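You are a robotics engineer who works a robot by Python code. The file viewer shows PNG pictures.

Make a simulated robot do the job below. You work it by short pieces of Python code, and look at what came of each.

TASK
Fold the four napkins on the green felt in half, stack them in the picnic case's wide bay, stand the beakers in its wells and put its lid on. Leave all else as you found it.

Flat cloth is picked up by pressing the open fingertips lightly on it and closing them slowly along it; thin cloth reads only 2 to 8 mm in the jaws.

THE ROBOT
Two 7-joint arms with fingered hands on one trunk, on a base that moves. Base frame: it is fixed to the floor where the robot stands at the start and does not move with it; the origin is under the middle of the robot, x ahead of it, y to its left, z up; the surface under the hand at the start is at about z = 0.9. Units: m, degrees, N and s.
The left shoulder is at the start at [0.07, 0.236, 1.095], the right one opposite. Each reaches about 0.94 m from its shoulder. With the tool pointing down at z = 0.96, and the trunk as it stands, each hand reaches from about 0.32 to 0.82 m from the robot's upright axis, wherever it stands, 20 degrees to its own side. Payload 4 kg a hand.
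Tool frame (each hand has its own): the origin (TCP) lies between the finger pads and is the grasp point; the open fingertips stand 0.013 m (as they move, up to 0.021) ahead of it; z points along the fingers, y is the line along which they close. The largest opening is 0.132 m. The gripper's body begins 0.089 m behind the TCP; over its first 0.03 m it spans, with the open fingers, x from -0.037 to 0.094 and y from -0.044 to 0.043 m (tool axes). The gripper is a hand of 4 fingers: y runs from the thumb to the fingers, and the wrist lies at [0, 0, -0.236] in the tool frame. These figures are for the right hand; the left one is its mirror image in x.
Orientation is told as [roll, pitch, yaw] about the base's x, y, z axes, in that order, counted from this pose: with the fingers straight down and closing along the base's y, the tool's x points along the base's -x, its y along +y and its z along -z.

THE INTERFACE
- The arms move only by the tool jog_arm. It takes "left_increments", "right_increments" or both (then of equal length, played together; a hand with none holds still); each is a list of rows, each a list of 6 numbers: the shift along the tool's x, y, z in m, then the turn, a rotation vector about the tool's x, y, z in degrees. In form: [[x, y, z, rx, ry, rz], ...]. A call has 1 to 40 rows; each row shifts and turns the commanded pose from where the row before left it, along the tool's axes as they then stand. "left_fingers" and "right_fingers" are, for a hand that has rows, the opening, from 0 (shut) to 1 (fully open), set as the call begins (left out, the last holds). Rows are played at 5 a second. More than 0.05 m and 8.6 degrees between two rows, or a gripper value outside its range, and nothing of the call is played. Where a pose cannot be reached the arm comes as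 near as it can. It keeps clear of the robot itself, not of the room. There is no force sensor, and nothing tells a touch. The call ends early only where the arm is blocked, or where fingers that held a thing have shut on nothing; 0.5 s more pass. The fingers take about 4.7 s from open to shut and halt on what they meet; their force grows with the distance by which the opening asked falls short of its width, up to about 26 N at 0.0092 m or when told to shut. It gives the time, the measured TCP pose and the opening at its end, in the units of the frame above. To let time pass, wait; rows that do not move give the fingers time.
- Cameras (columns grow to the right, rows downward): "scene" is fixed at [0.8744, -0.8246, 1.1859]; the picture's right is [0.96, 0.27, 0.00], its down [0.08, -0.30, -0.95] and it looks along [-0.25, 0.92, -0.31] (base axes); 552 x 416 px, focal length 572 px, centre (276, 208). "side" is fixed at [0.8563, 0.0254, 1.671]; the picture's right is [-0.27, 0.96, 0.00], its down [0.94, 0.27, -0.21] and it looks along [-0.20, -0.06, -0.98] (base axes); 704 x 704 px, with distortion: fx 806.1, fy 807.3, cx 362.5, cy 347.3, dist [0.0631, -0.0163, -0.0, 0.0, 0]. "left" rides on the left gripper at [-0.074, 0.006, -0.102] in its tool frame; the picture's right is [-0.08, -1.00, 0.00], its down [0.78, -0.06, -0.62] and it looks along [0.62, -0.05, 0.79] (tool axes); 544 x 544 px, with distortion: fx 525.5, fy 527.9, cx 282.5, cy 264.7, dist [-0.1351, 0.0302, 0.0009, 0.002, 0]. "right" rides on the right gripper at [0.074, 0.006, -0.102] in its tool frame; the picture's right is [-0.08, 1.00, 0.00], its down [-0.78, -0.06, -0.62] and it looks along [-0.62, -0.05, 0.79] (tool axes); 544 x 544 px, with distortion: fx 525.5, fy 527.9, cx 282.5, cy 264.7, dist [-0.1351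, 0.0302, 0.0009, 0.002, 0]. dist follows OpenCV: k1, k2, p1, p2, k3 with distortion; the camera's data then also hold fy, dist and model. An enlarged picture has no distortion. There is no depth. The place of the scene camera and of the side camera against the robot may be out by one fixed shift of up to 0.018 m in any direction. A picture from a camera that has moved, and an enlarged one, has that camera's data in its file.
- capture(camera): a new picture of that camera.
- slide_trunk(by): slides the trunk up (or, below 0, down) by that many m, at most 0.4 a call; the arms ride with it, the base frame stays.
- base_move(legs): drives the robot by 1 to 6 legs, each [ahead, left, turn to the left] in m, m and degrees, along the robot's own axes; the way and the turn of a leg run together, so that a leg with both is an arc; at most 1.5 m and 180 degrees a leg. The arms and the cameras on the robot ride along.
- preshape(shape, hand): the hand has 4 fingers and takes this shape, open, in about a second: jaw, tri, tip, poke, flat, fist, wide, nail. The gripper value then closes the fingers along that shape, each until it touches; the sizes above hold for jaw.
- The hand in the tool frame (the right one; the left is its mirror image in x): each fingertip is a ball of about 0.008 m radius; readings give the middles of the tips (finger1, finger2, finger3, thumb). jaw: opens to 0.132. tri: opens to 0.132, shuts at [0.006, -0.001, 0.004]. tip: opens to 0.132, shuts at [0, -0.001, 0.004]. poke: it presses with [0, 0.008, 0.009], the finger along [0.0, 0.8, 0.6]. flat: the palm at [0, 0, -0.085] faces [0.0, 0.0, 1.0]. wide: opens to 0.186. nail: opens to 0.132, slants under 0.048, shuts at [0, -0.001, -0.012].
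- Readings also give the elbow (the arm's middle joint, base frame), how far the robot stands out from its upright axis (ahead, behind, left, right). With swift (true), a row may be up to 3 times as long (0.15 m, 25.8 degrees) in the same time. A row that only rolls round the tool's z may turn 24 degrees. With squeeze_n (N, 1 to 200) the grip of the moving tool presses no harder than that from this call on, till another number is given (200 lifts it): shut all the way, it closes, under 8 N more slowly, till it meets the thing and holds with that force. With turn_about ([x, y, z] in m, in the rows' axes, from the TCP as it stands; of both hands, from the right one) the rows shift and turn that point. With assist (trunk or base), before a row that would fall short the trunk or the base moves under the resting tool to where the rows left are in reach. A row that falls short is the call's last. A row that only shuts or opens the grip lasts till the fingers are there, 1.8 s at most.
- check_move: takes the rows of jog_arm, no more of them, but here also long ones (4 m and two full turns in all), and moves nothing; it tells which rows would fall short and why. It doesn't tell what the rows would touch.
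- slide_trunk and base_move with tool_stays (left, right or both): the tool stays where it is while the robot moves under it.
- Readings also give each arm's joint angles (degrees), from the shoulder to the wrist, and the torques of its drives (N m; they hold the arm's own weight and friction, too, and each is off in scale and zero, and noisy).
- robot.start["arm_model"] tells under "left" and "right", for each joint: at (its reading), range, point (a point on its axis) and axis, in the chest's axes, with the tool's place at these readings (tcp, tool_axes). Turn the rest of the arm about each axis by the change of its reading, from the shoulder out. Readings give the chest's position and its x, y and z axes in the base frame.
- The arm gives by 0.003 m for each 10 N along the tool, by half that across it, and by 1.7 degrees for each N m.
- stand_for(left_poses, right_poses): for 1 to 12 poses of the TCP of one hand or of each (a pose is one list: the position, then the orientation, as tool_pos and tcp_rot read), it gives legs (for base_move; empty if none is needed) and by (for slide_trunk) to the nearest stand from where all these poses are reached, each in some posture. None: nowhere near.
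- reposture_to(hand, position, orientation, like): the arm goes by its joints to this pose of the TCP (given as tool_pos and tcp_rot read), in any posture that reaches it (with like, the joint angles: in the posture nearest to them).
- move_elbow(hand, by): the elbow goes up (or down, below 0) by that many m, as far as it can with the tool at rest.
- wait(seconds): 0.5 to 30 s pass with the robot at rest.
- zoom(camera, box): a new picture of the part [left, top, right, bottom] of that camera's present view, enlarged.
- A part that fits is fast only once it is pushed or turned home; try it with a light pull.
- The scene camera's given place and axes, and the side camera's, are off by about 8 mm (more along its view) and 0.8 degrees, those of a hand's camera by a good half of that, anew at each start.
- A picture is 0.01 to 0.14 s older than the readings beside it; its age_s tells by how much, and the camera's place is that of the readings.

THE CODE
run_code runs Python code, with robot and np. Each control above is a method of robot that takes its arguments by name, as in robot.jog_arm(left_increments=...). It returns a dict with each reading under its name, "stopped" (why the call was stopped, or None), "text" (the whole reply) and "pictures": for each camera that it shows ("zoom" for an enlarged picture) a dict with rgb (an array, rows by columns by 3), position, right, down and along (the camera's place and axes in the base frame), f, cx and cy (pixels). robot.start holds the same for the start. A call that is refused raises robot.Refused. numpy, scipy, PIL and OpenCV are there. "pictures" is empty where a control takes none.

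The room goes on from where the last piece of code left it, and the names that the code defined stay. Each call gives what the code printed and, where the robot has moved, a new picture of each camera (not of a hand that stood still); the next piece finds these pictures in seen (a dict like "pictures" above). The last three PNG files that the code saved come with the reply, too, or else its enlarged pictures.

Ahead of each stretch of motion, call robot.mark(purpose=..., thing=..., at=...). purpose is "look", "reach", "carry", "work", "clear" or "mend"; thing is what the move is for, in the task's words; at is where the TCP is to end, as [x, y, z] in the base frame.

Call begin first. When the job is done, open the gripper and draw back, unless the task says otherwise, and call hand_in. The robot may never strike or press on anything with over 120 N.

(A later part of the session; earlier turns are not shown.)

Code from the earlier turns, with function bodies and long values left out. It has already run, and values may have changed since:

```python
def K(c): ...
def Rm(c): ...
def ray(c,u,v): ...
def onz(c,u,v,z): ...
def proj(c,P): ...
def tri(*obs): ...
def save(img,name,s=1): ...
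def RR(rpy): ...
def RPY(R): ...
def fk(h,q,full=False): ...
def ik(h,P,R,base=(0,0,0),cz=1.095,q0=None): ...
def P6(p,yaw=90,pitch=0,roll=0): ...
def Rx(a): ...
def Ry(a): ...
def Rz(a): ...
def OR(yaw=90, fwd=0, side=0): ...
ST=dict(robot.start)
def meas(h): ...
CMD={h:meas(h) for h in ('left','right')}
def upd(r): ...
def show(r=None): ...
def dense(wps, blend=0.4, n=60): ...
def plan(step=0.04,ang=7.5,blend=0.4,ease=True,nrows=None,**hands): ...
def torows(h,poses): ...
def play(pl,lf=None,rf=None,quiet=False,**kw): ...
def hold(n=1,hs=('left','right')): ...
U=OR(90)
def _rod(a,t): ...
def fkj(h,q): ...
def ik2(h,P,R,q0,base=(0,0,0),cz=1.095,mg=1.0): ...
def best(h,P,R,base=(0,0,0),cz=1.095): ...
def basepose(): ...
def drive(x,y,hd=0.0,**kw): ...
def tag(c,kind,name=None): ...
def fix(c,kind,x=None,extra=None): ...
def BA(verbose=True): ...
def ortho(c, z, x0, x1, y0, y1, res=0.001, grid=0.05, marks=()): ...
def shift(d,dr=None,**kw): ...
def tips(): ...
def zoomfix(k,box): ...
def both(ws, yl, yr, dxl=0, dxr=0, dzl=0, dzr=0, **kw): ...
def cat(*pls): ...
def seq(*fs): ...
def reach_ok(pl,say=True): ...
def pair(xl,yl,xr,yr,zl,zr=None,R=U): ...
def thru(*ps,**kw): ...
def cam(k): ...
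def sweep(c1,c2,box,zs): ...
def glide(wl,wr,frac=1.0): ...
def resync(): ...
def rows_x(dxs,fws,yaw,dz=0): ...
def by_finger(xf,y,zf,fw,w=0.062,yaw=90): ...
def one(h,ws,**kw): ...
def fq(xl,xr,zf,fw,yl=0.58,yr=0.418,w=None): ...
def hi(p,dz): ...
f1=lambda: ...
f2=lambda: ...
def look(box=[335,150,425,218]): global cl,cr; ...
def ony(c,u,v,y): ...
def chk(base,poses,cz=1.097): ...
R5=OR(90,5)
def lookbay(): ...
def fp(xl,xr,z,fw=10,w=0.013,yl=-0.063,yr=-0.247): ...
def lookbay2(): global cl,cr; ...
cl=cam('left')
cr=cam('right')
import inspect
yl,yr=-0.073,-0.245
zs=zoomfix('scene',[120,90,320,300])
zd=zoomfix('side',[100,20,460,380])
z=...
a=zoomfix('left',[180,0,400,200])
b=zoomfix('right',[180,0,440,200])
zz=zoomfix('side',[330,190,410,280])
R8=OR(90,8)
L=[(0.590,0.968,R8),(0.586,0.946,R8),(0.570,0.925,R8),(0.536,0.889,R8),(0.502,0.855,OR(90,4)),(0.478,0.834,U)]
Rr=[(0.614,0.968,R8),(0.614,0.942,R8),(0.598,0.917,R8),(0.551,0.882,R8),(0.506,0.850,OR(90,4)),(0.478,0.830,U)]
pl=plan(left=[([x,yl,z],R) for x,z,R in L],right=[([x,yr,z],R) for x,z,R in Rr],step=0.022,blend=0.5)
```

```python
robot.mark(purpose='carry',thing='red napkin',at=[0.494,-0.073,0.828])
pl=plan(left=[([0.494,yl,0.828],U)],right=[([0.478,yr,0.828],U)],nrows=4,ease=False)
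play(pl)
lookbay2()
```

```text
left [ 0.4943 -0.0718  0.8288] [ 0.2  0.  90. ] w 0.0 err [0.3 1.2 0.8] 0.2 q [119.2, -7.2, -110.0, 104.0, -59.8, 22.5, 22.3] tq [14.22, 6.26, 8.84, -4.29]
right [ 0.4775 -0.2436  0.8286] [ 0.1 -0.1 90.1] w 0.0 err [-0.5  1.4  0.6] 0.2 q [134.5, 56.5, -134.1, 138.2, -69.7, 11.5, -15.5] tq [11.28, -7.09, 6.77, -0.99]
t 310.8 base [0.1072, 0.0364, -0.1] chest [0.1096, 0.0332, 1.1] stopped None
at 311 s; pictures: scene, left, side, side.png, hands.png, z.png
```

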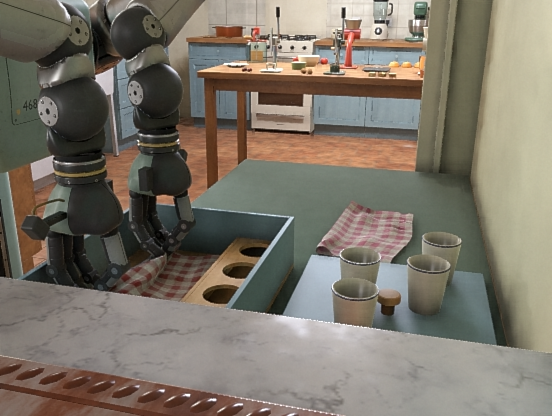

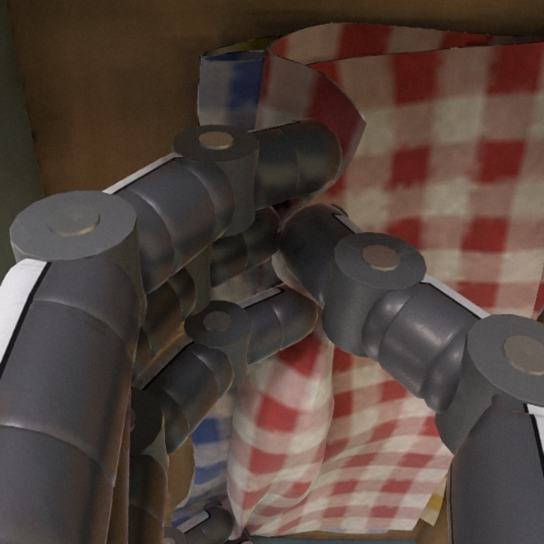

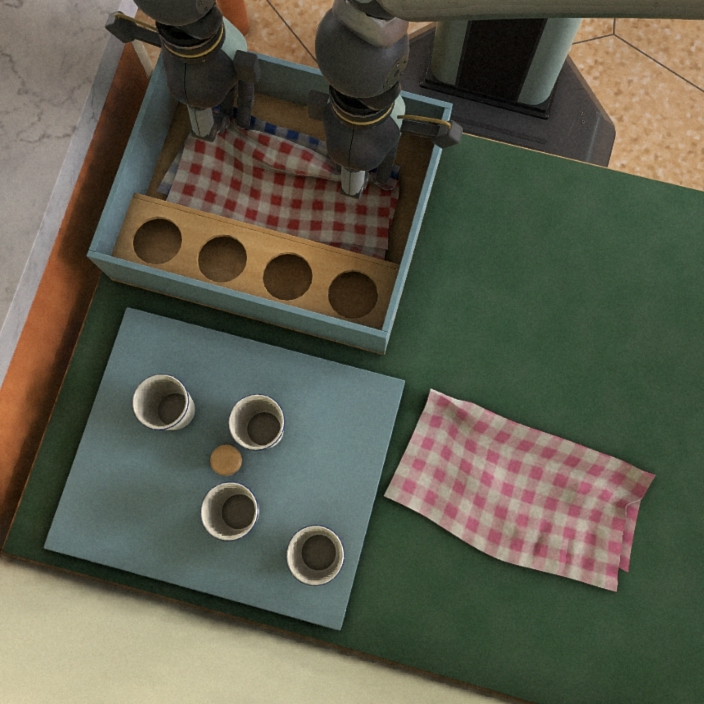

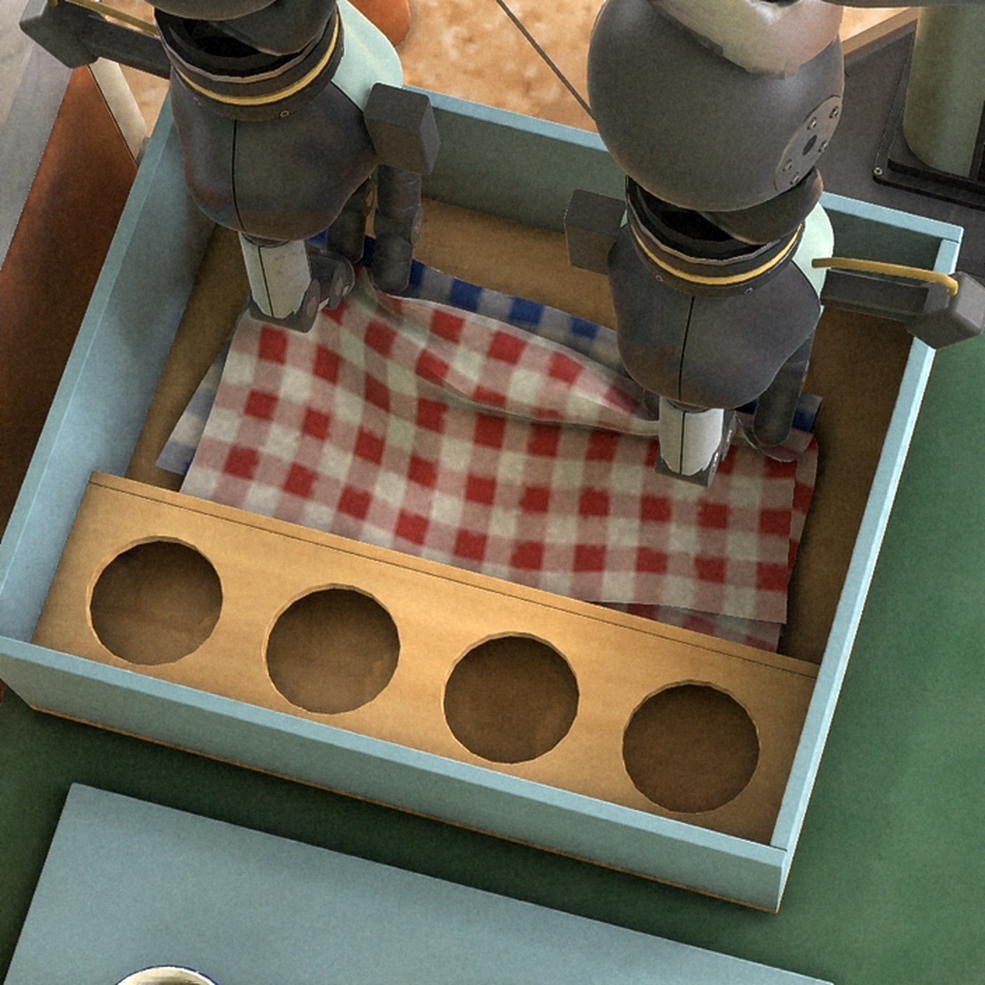

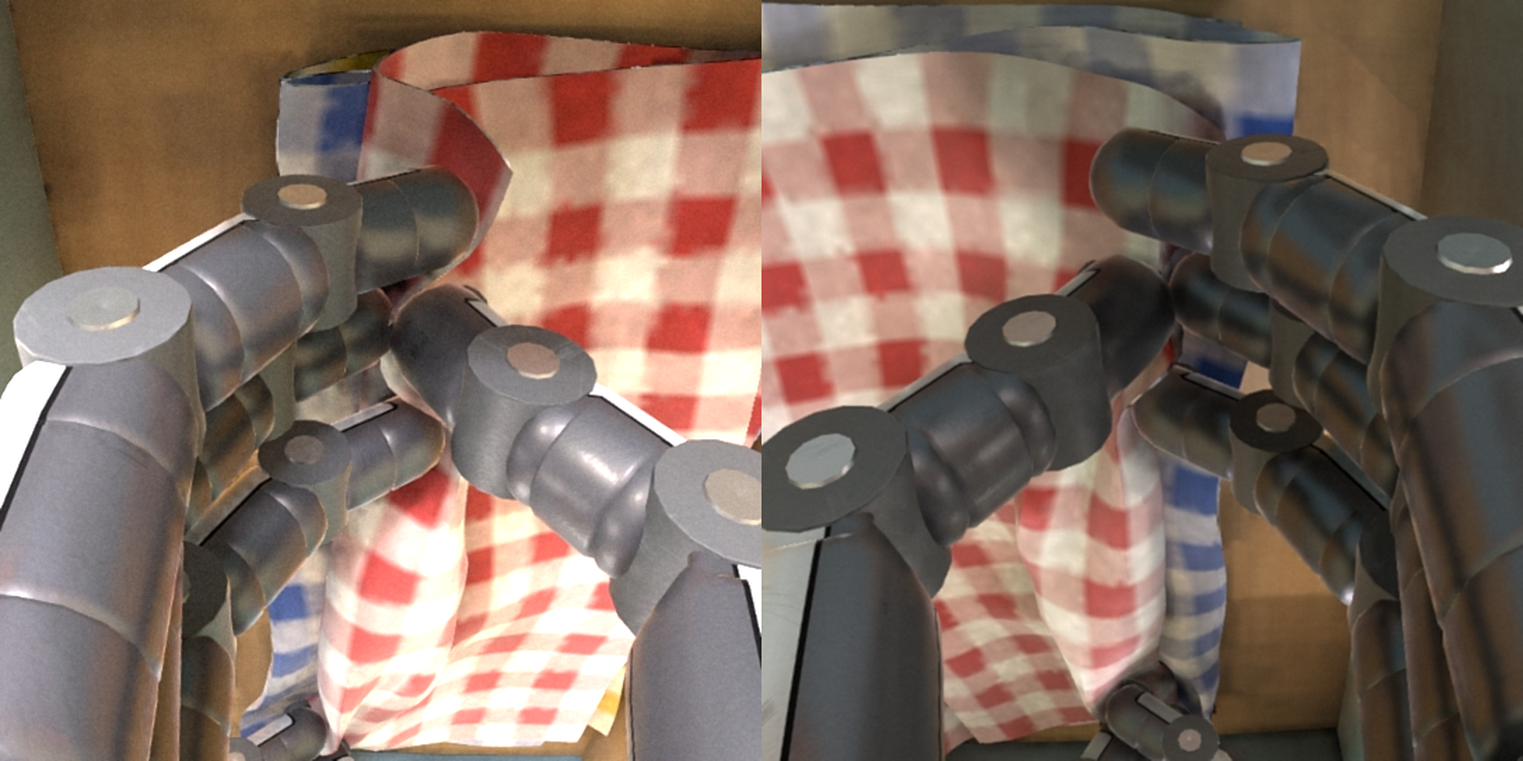

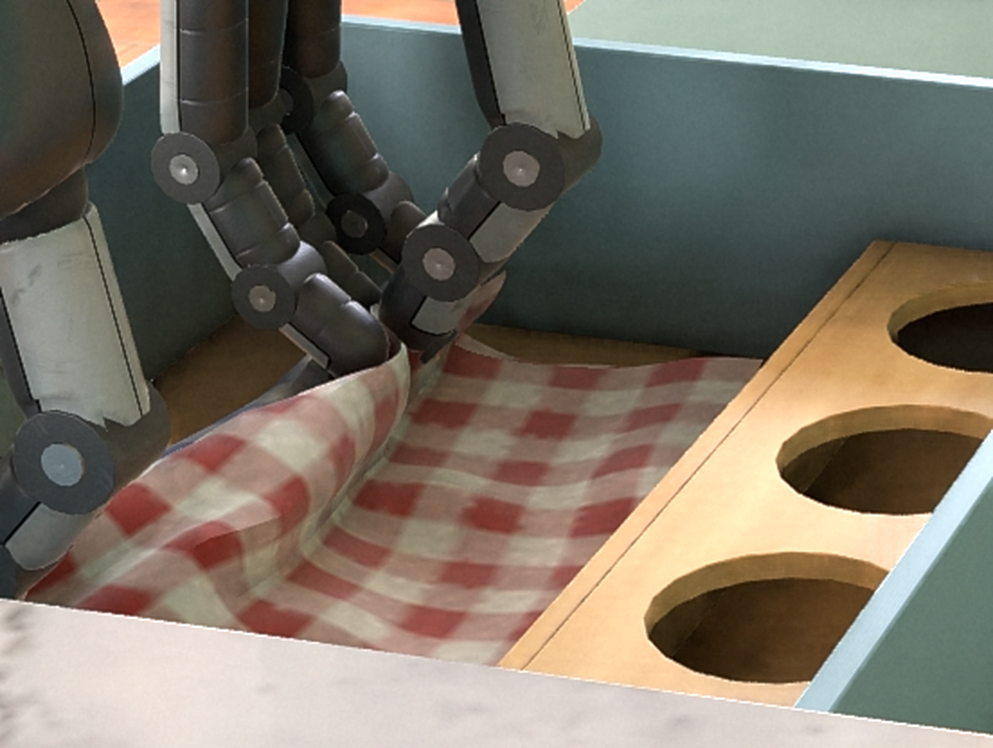

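```python
robot.mark(purpose='clear',thing='red napkin',at=[0.53,-0.073,0.91])
Rm8=OR(90,-8)
p1=plan(left=[([0.495,yl,0.828],OR(90,-3))],right=[([0.478,yr,0.828],Rm8)],nrows=6,ease=False)
try:
    play(p1,lf=0.017/0.132,rf=0.017/0.132,quiet=True)
except RuntimeError as e:
    print(e)
show();tips()
p2=plan(left=[([0.495,yl,0.842],OR(90,-4)),([0.497,yl,0.865],OR(90,-3)),([0.53,yl,0.915],U)],right=[([0.477,yr,0.842],OR(90,-10)),([0.480,yr,0.865],OR(90,-8)),([0.53,yr,0.915],U)],step=0.018)
play(p2)
lookbay2()
```

```text
left [ 0.4954 -0.0721  0.8288] [ 3.1  0.  90. ] w 0.0172 err [0.4 0.9 0.8] 0.1 q [118.4, -6.9, -110.4, 101.9, -59.7, 25.5, 20.2] tq [14.74, 6.52, 8.85, -4.54]
right [ 0.4781 -0.2434  0.8294] [ 8.  -0.1 90.1] w 0.0172 err [0.1 1.6 1.4] 0.1 q [132.0, 52.6, -133.7, 131.4, -70.6, 20.1, -19.2] tq [12.53, -6.97, 7.23, -2.03]
t 312.5 base [0.1072, 0.0364, -0.1] chest [0.1096, 0.0333, 1.1] stopped None
left [[0.0158, 0.0051], [0.0174, 0.0049], [0.0159, 0.0056], [-0.0181, 0.0031]]
right [[0.016, 0.0051], [0.0162, 0.0051], [0.0161, 0.0054], [-0.0183, 0.0029]]
left [ 0.5306 -0.0723  0.9166] [ 0.   0.2 89.9] w 0.0172 err [0.6 0.7 1.6] 0.2 q [128.0, -5.1, -107.6, 97.0, -63.3, 34.7, 14.6] tq [14.74, 6.47, 8.43, -5.75]
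right [ 0.5294 -0.2442  0.9159] [ 0.1 -0.2 90.1] w 0.0172 err [-0.6  0.8  0.9] 0.2 q [142.1, 51.5, -129.4, 126.6, -75.6, 26.5, -22.7] tq [12.72, -8.09, 7.36, -3.02]
t 314.4 base [0.1072, 0.0364, -0.1] chest [0.1094, 0.0335, 1.0989] stopped None
at 314 s; pictures: scene, right, left, side, side.png, hands.png, z.png
```

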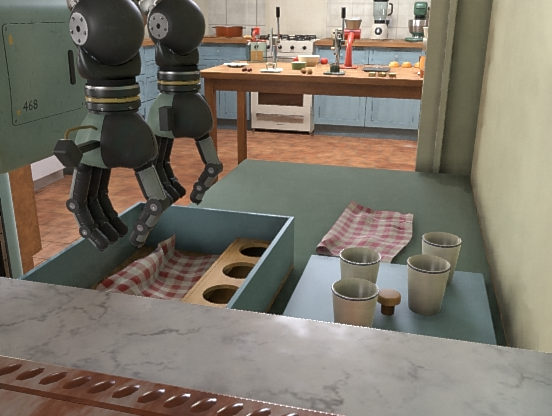

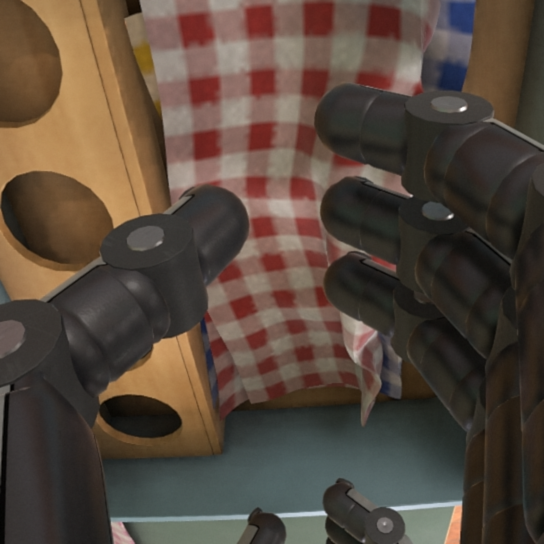

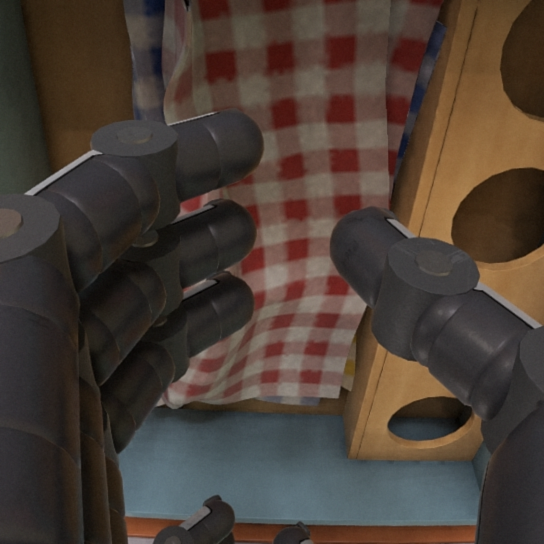

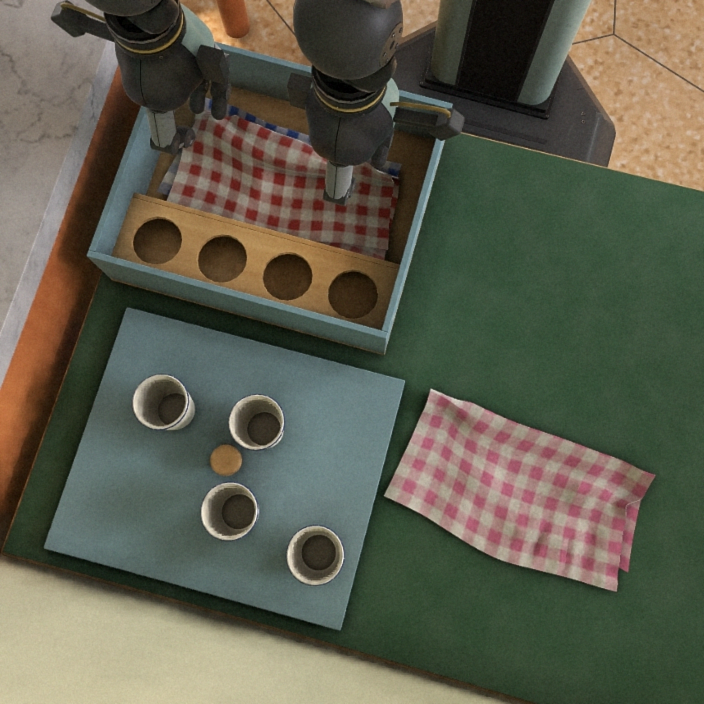

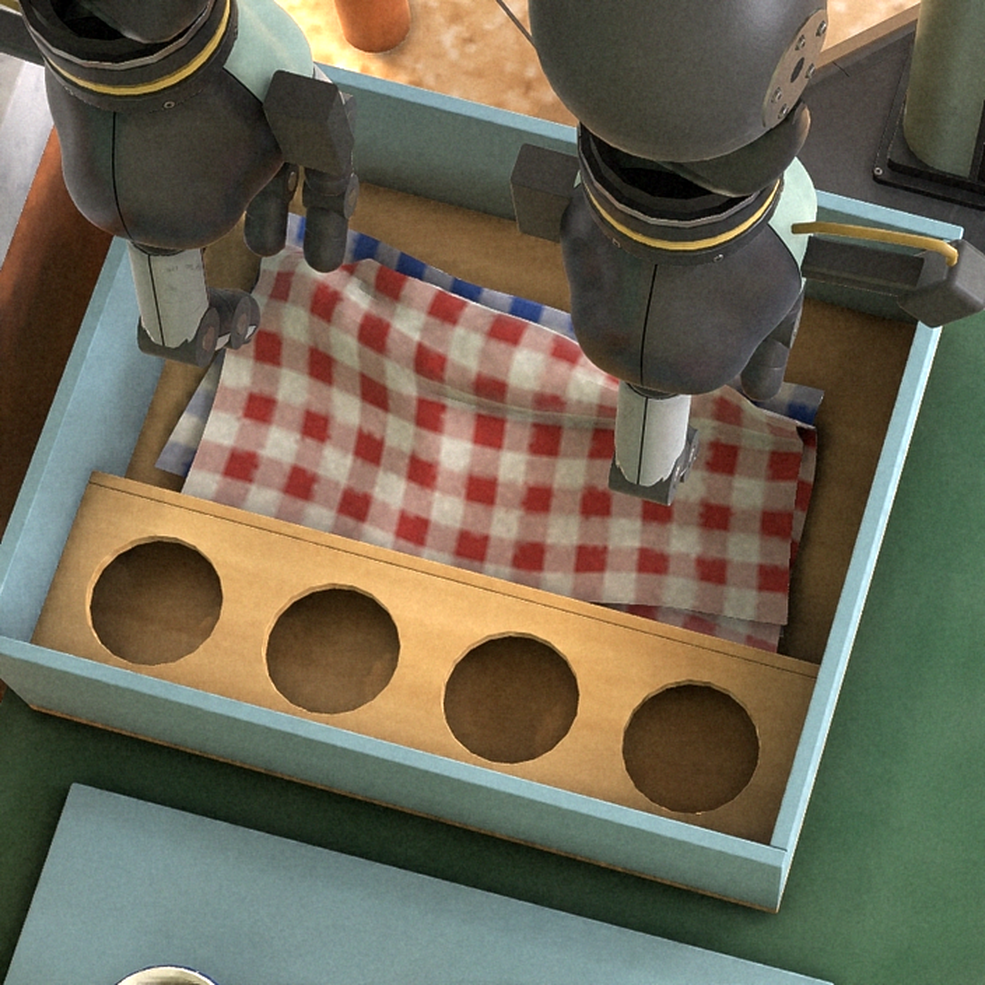

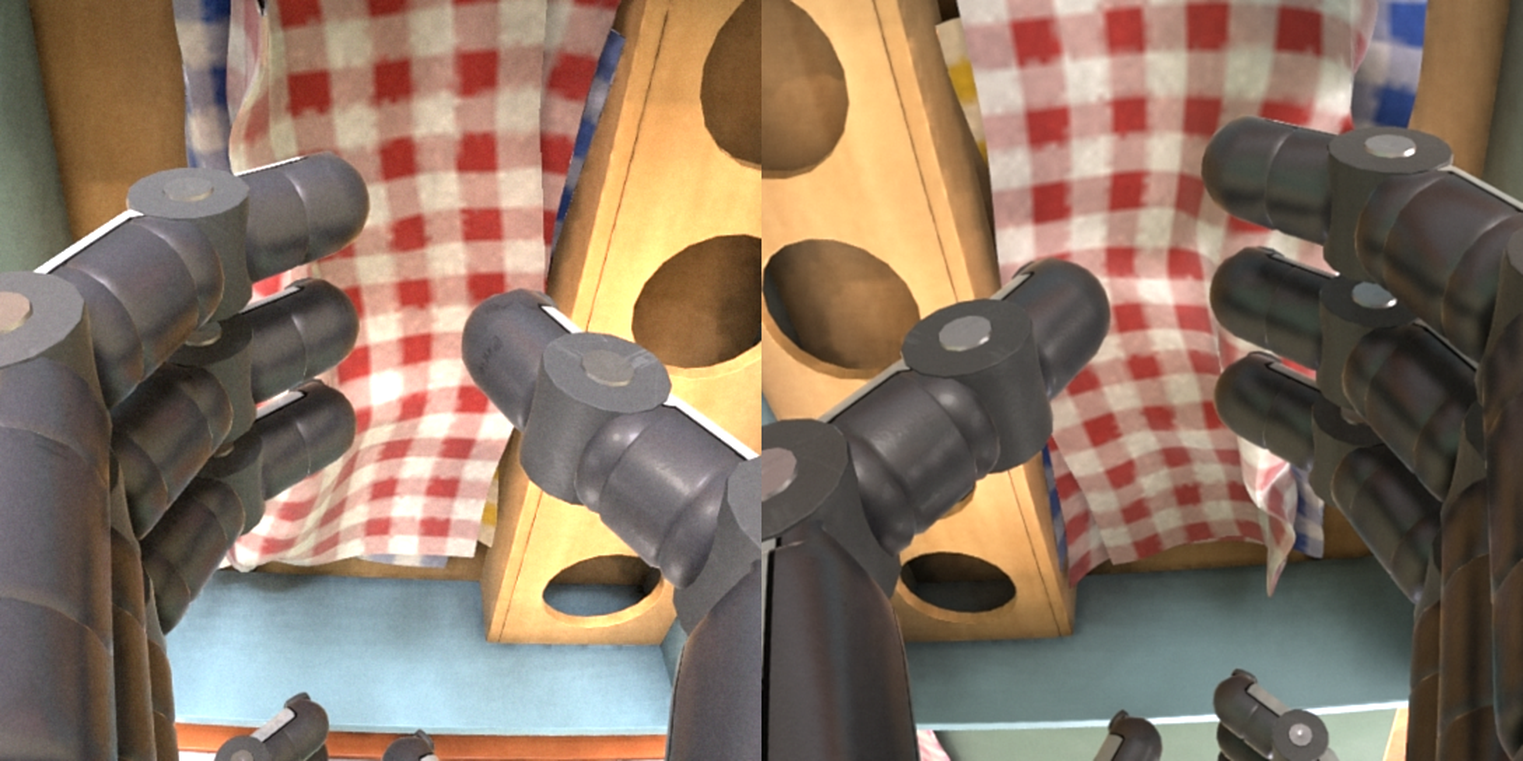

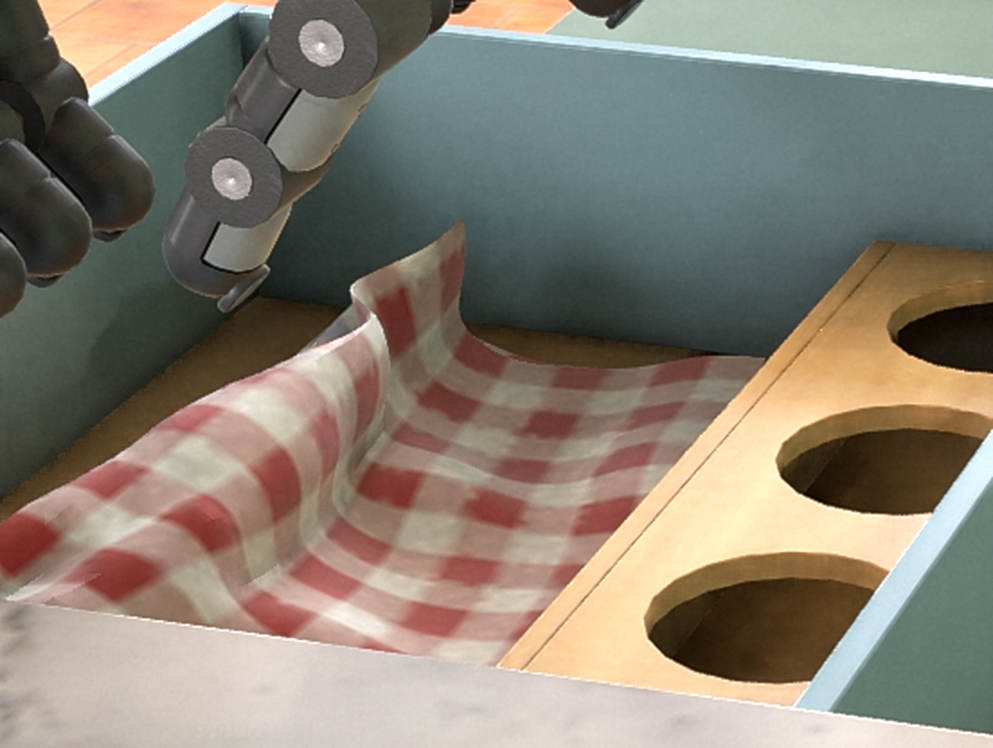

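```python
zp=zoomfix('side',[380,350,670,640])
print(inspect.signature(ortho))
o=ortho(zp,0.788,0.67,0.87,0.02,0.35,res=0.0003,grid=0.02)
save(np.clip(o*1.2,0,255),'o.png',1.0)
zs=zoomfix('scene',[305,185,425,275]);save(np.clip(zs['rgb']*1.2,0,255),'z.png',1.8)
z2=zoomfix('side',[590,450,680,600]);save(np.clip(z2['rgb']*1.2,0,255),'z2.png',1.3)
```

```text
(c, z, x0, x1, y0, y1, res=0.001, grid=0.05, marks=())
at 314 s; pictures: o.png, z.png, z2.png
```

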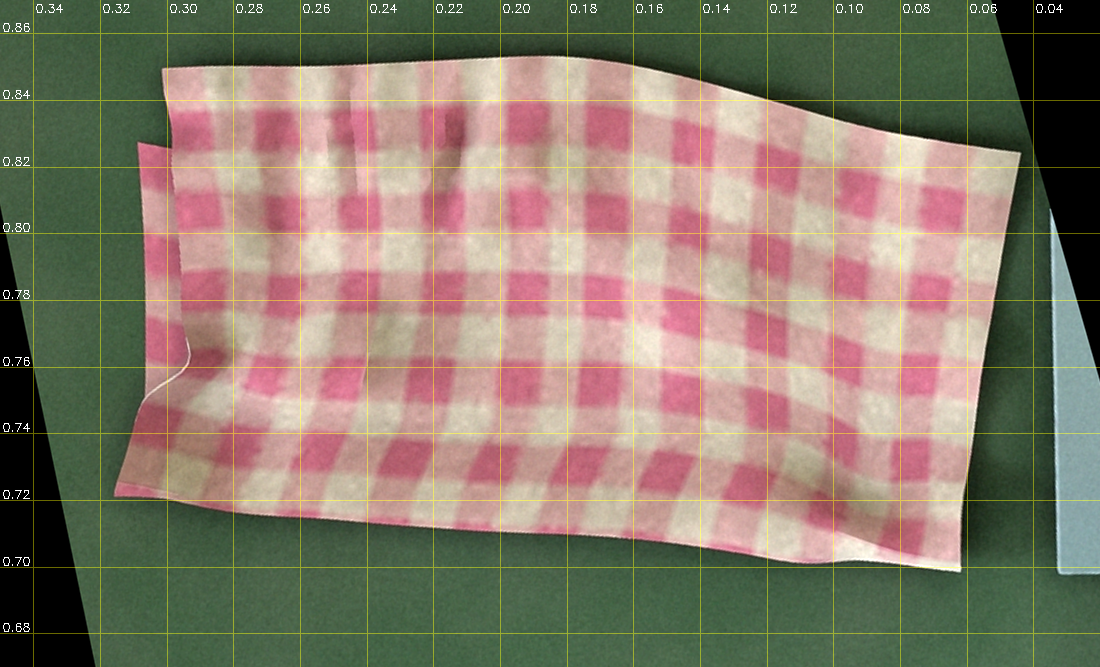

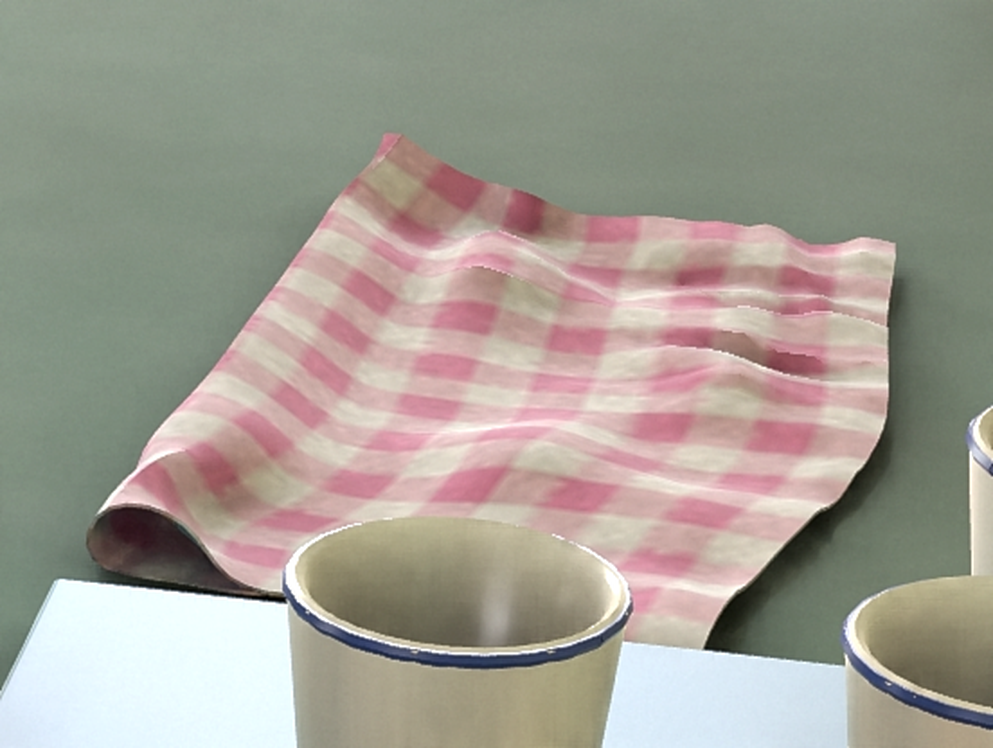

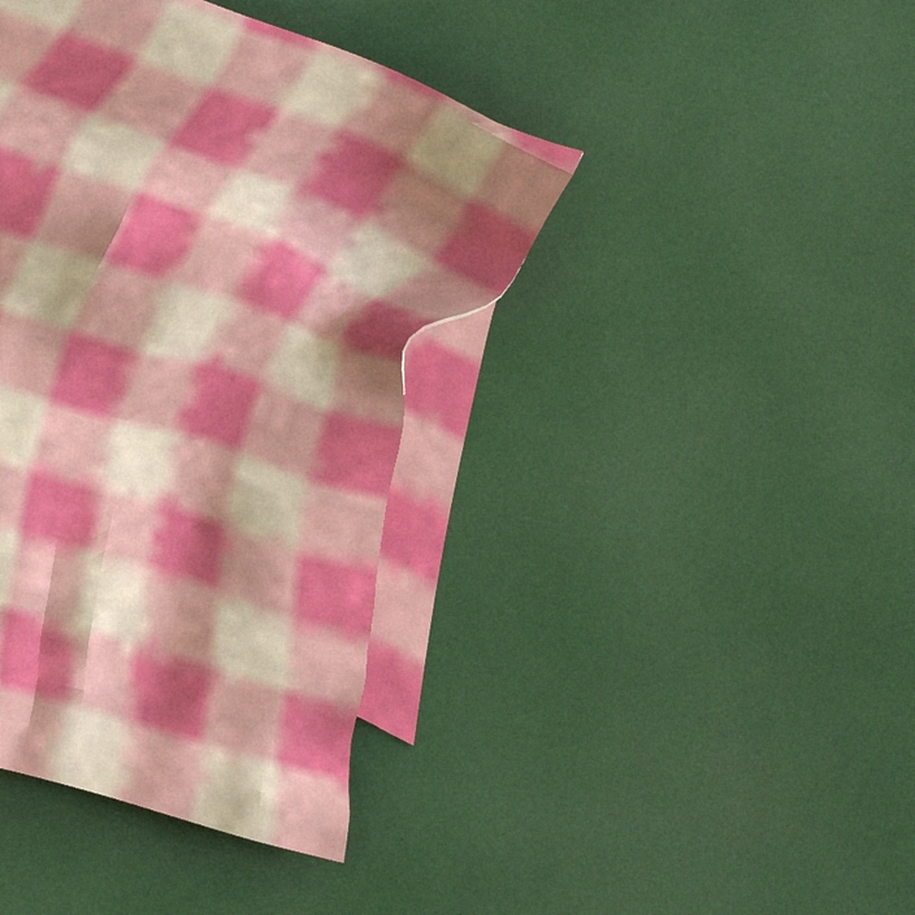

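```python
robot.mark(purpose='reach',thing='pink napkin',at=[0.732,0.268,0.7935])
Rt=OR(90,-1)
pl=plan(left=[([0.60,0.10,0.925],U),([0.705,0.255,0.895],U),([0.732,0.268,0.850],Rt),([0.732,0.268,0.824],Rt)],
        right=[([0.595,-0.07,0.925],U),([0.692,0.085,0.895],U),([0.716,0.098,0.850],Rt),([0.716,0.098,0.824],Rt)],step=0.04,blend=0.5)
print(len(pl['left']))
if reach_ok(pl):
    play(pl,lf=0.027/0.132,rf=0.025/0.132)
tips()
look([305,175,425,275])
```

```text
13
left [0.7324 0.2688 0.8247] [ 1.   0.  89.9] w 0.0271 err [0.4 0.8 0.7] 0.1 q [115.0, 24.8, -129.8, 78.0, -66.9, 28.4, -39.1] tq [19.95, -0.76, 8.43, -4.49]
right [0.7164 0.0987 0.8251] [ 0.7  0.2 89.9] w 0.0248 err [0.4 0.7 1.1] 0.4 q [111.6, -13.9, -129.1, 57.2, -62.1, 41.3, -16.1] tq [22.08, 2.97, 4.75, -4.89]
t 318.0 base [0.1072, 0.0364, -0.1] chest [0.1109, 0.0364, 1.099] stopped None
left [[0.0205, 0.0047], [0.0221, 0.0052], [0.0209, 0.0065], [-0.0233, 0.0032]]
right [[0.0192, 0.0055], [0.0198, 0.0055], [0.0202, 0.0048], [-0.022, 0.0037]]
at 318 s; pictures: scene, right, left, side, hands.png, z.png
```

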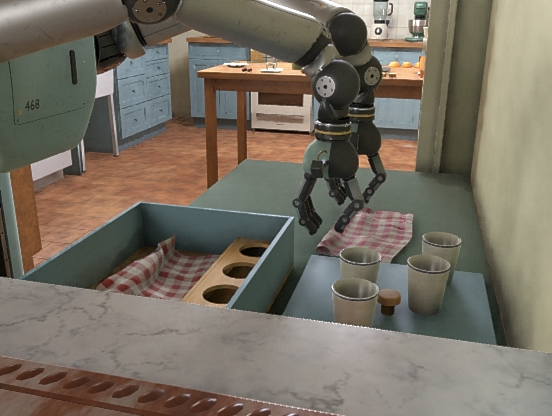

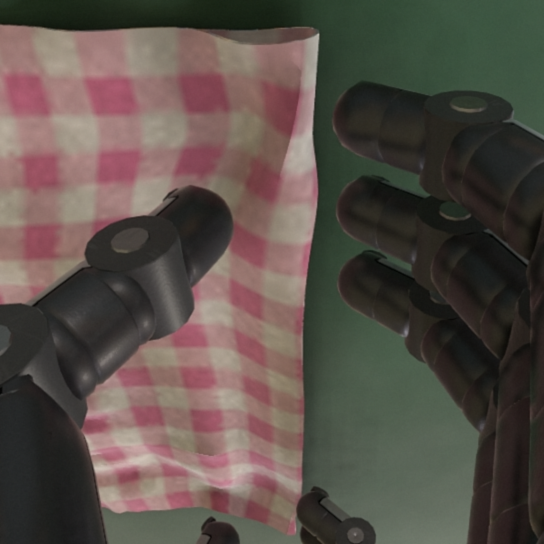

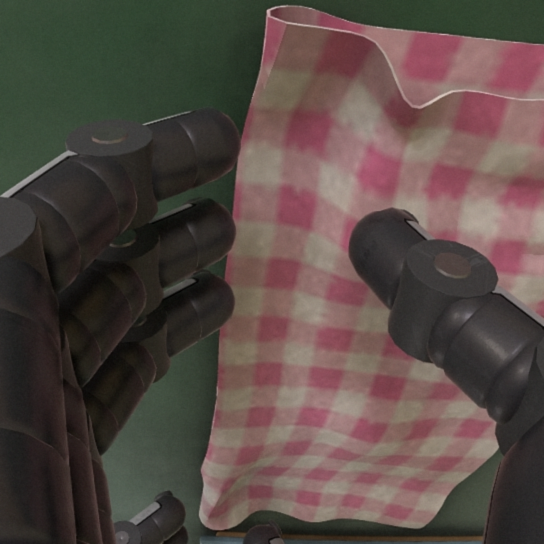

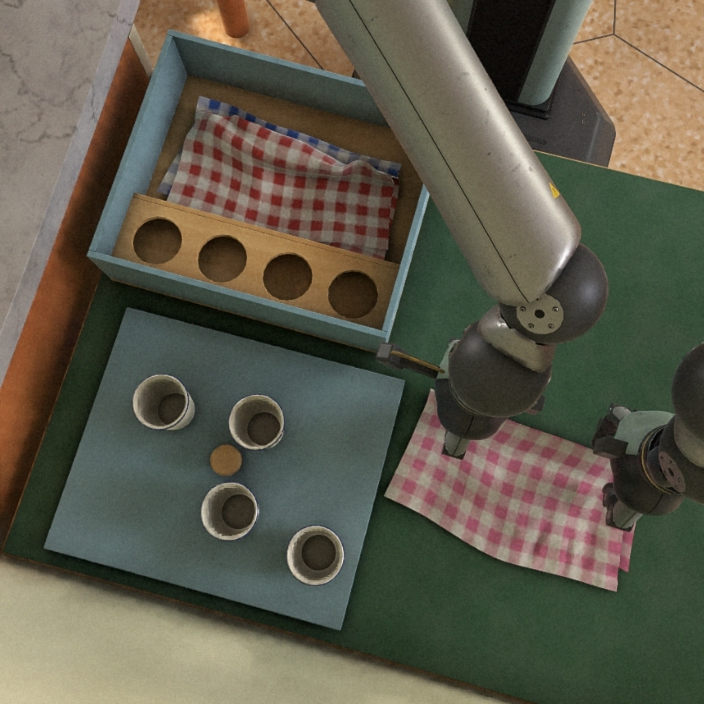

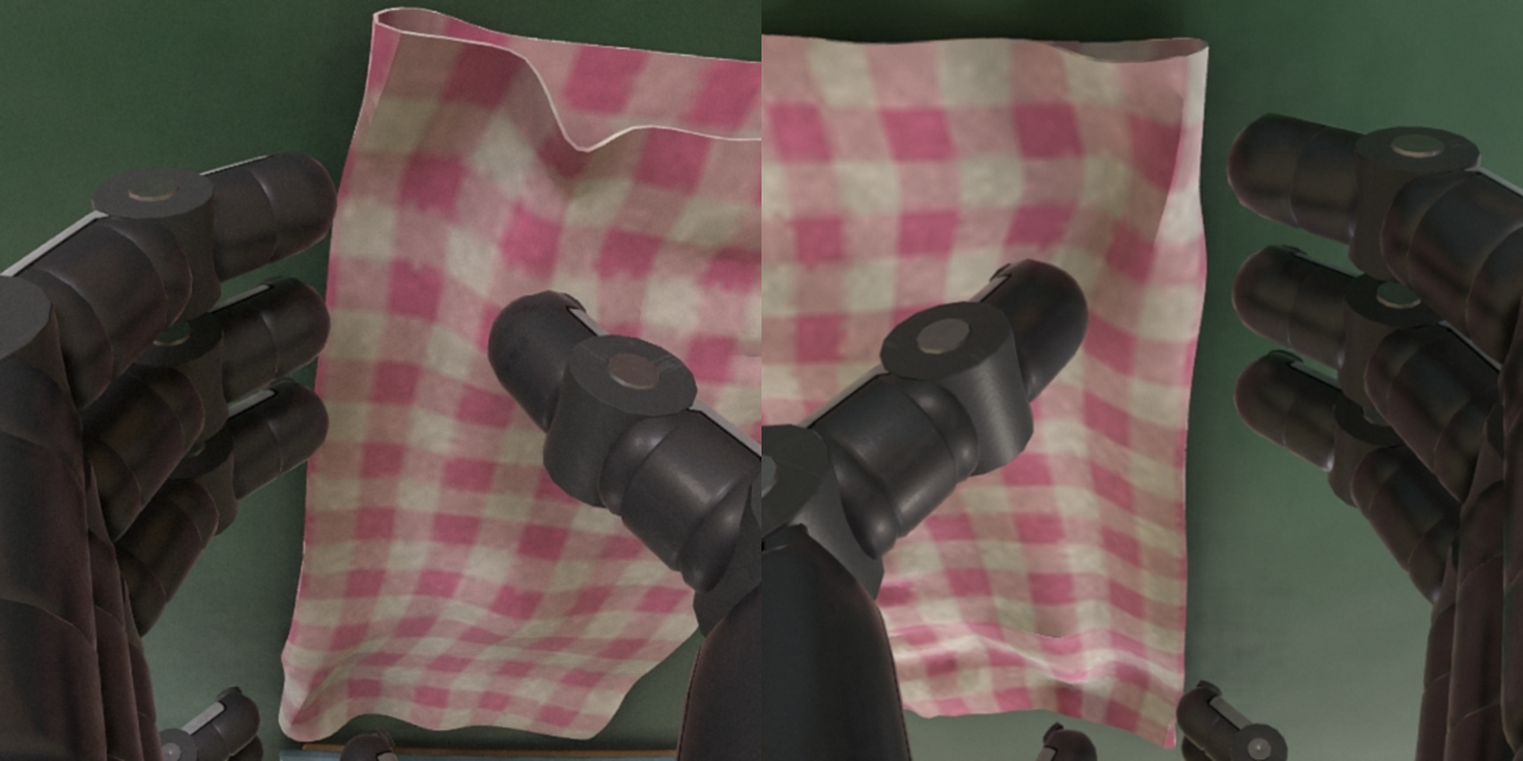

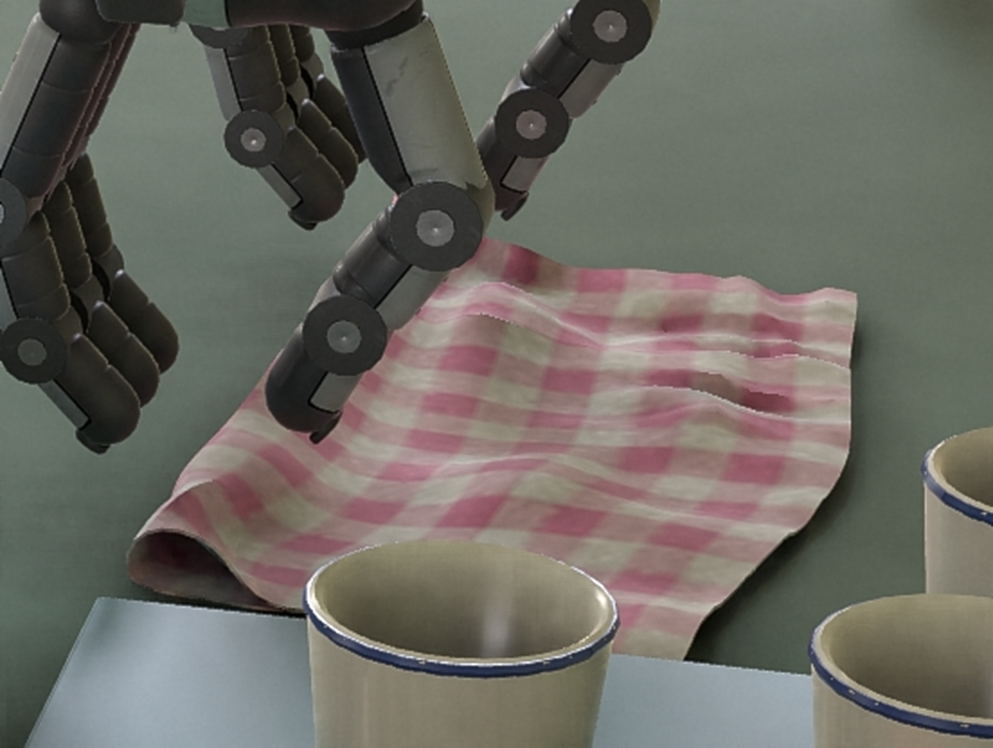

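```python
def tipsw(h,P=None,R=None):
    Pm,Rm=meas(h)
    P=Pm if P is None else P;R=Rm if R is None else R
    return [P+R@np.array(t) for t in ST[h+'_fingertips']]
ims=[]
for h,c,y in (('left',cl,0.268),('right',cr,0.098)):
    T=tipsw(h);print(h,np.round(T,4).tolist())
    mk=[(t[0],t[1]) for t in T]
    o=ortho(c,0.792,0.675,0.785,y-0.055,y+0.055,res=0.00016,grid=0.01,marks=mk)
    ims.append(np.clip(o*1.4,0,255))
save(np.hstack(ims),'o.png',1.0)
```

```text
left [[0.7119, 0.292, 0.8204], [0.7102, 0.269, 0.8199], [0.7113, 0.2453, 0.8186], [0.7556, 0.2686, 0.8211]]
right [[0.6971, 0.0759, 0.8199], [0.6965, 0.0994, 0.8198], [0.6962, 0.1216, 0.8205], [0.7384, 0.0983, 0.8211]]
at 318 s; pictures: o.png
```

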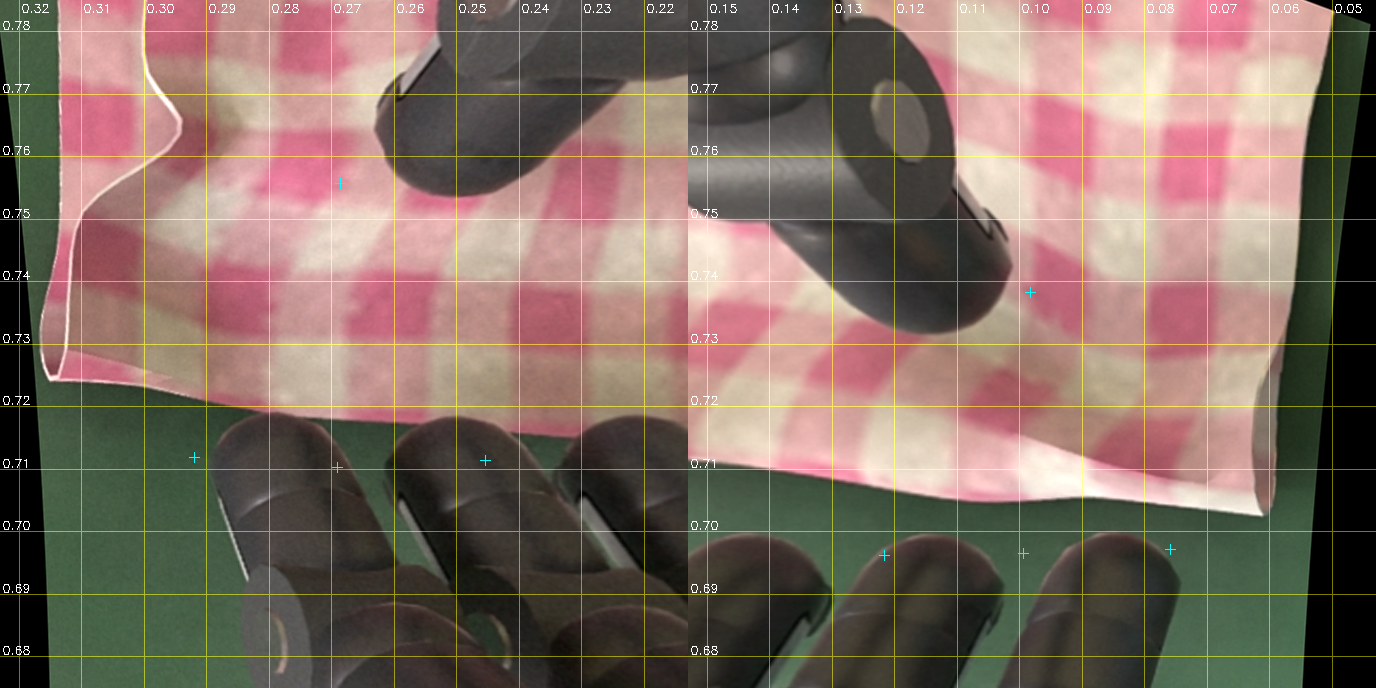

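```python
pl=plan(left=[([0.730,0.268,0.7935],Rt)],right=[([0.714,0.098,0.7935],Rt)],step=0.012)
play(pl,quiet=True);show();tips()
def glide(n,dx,per=0.0028,hs=('left','right')):
    return {h:[(CMD[h][0]+np.array([min(per*(i+1),dx),0,0]),CMD[h][1]) for i in range(n)] for h in hs}
try:
    play(glide(4,0.0055),lf=0.016/0.132,rf=0.014/0.132,squeeze_n=10)
except RuntimeError as e: print(e)
tips()
look([305,185,425,275])
```

```text
left [0.7308 0.2687 0.7954] [ 0.9  0.  89.9] w 0.0271 err [0.8 0.7 1.9] 0.1 q [110.3, 26.0, -126.6, 77.4, -67.5, 24.0, -39.9] tq [20.0, -0.42, 8.07, -4.48]
right [0.7149 0.0991 0.7964] [ 0.5  0.1 89.9] w 0.0254 err [0.9 1.1 2.9] 0.5 q [107.5, -13.4, -127.2, 56.3, -63.3, 36.7, -17.3] tq [19.46, 1.84, 3.92, -4.09]
t 319.3 base [0.1072, 0.0364, -0.1] chest [0.1105, 0.0363, 1.0998] stopped None
left [[0.0205, 0.0047], [0.0221, 0.0052], [0.0209, 0.0065], [-0.0233, 0.0032]]
right [[0.0192, 0.0055], [0.0198, 0.0055], [0.0202, 0.0048], [-0.022, 0.0037]]
left [0.7362 0.2683 0.7944] [ 1.   0.  89.9] w 0.0132 err [0.7 0.3 0.9] 0.1 q [109.9, 25.1, -126.9, 75.6, -67.5, 24.7, -40.6] tq [20.1, 0.05, 8.48, -4.63]
right [0.7197 0.0988 0.7949] [ 0.7  0.2 89.9] w 0.0112 err [0.2 0.8 1.4] 0.4 q [107.0, -14.4, -128.4, 54.1, -63.2, 38.2, -18.2] tq [22.39, 1.8, 4.32, -4.95]
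t 320.6 base [0.1072, 0.0364, -0.1] chest [0.1109, 0.0364, 1.0997] stopped None
left [[0.013, 0.0044], [0.0144, 0.0057], [0.0123, 0.005], [-0.0127, 0.003]]
right [[0.0119, 0.0036], [0.0107, 0.0031], [0.0112, 0.0031], [-0.0095, 0.0007]]
at 321 s; pictures: scene, right, left, side, hands.png, z.png
```

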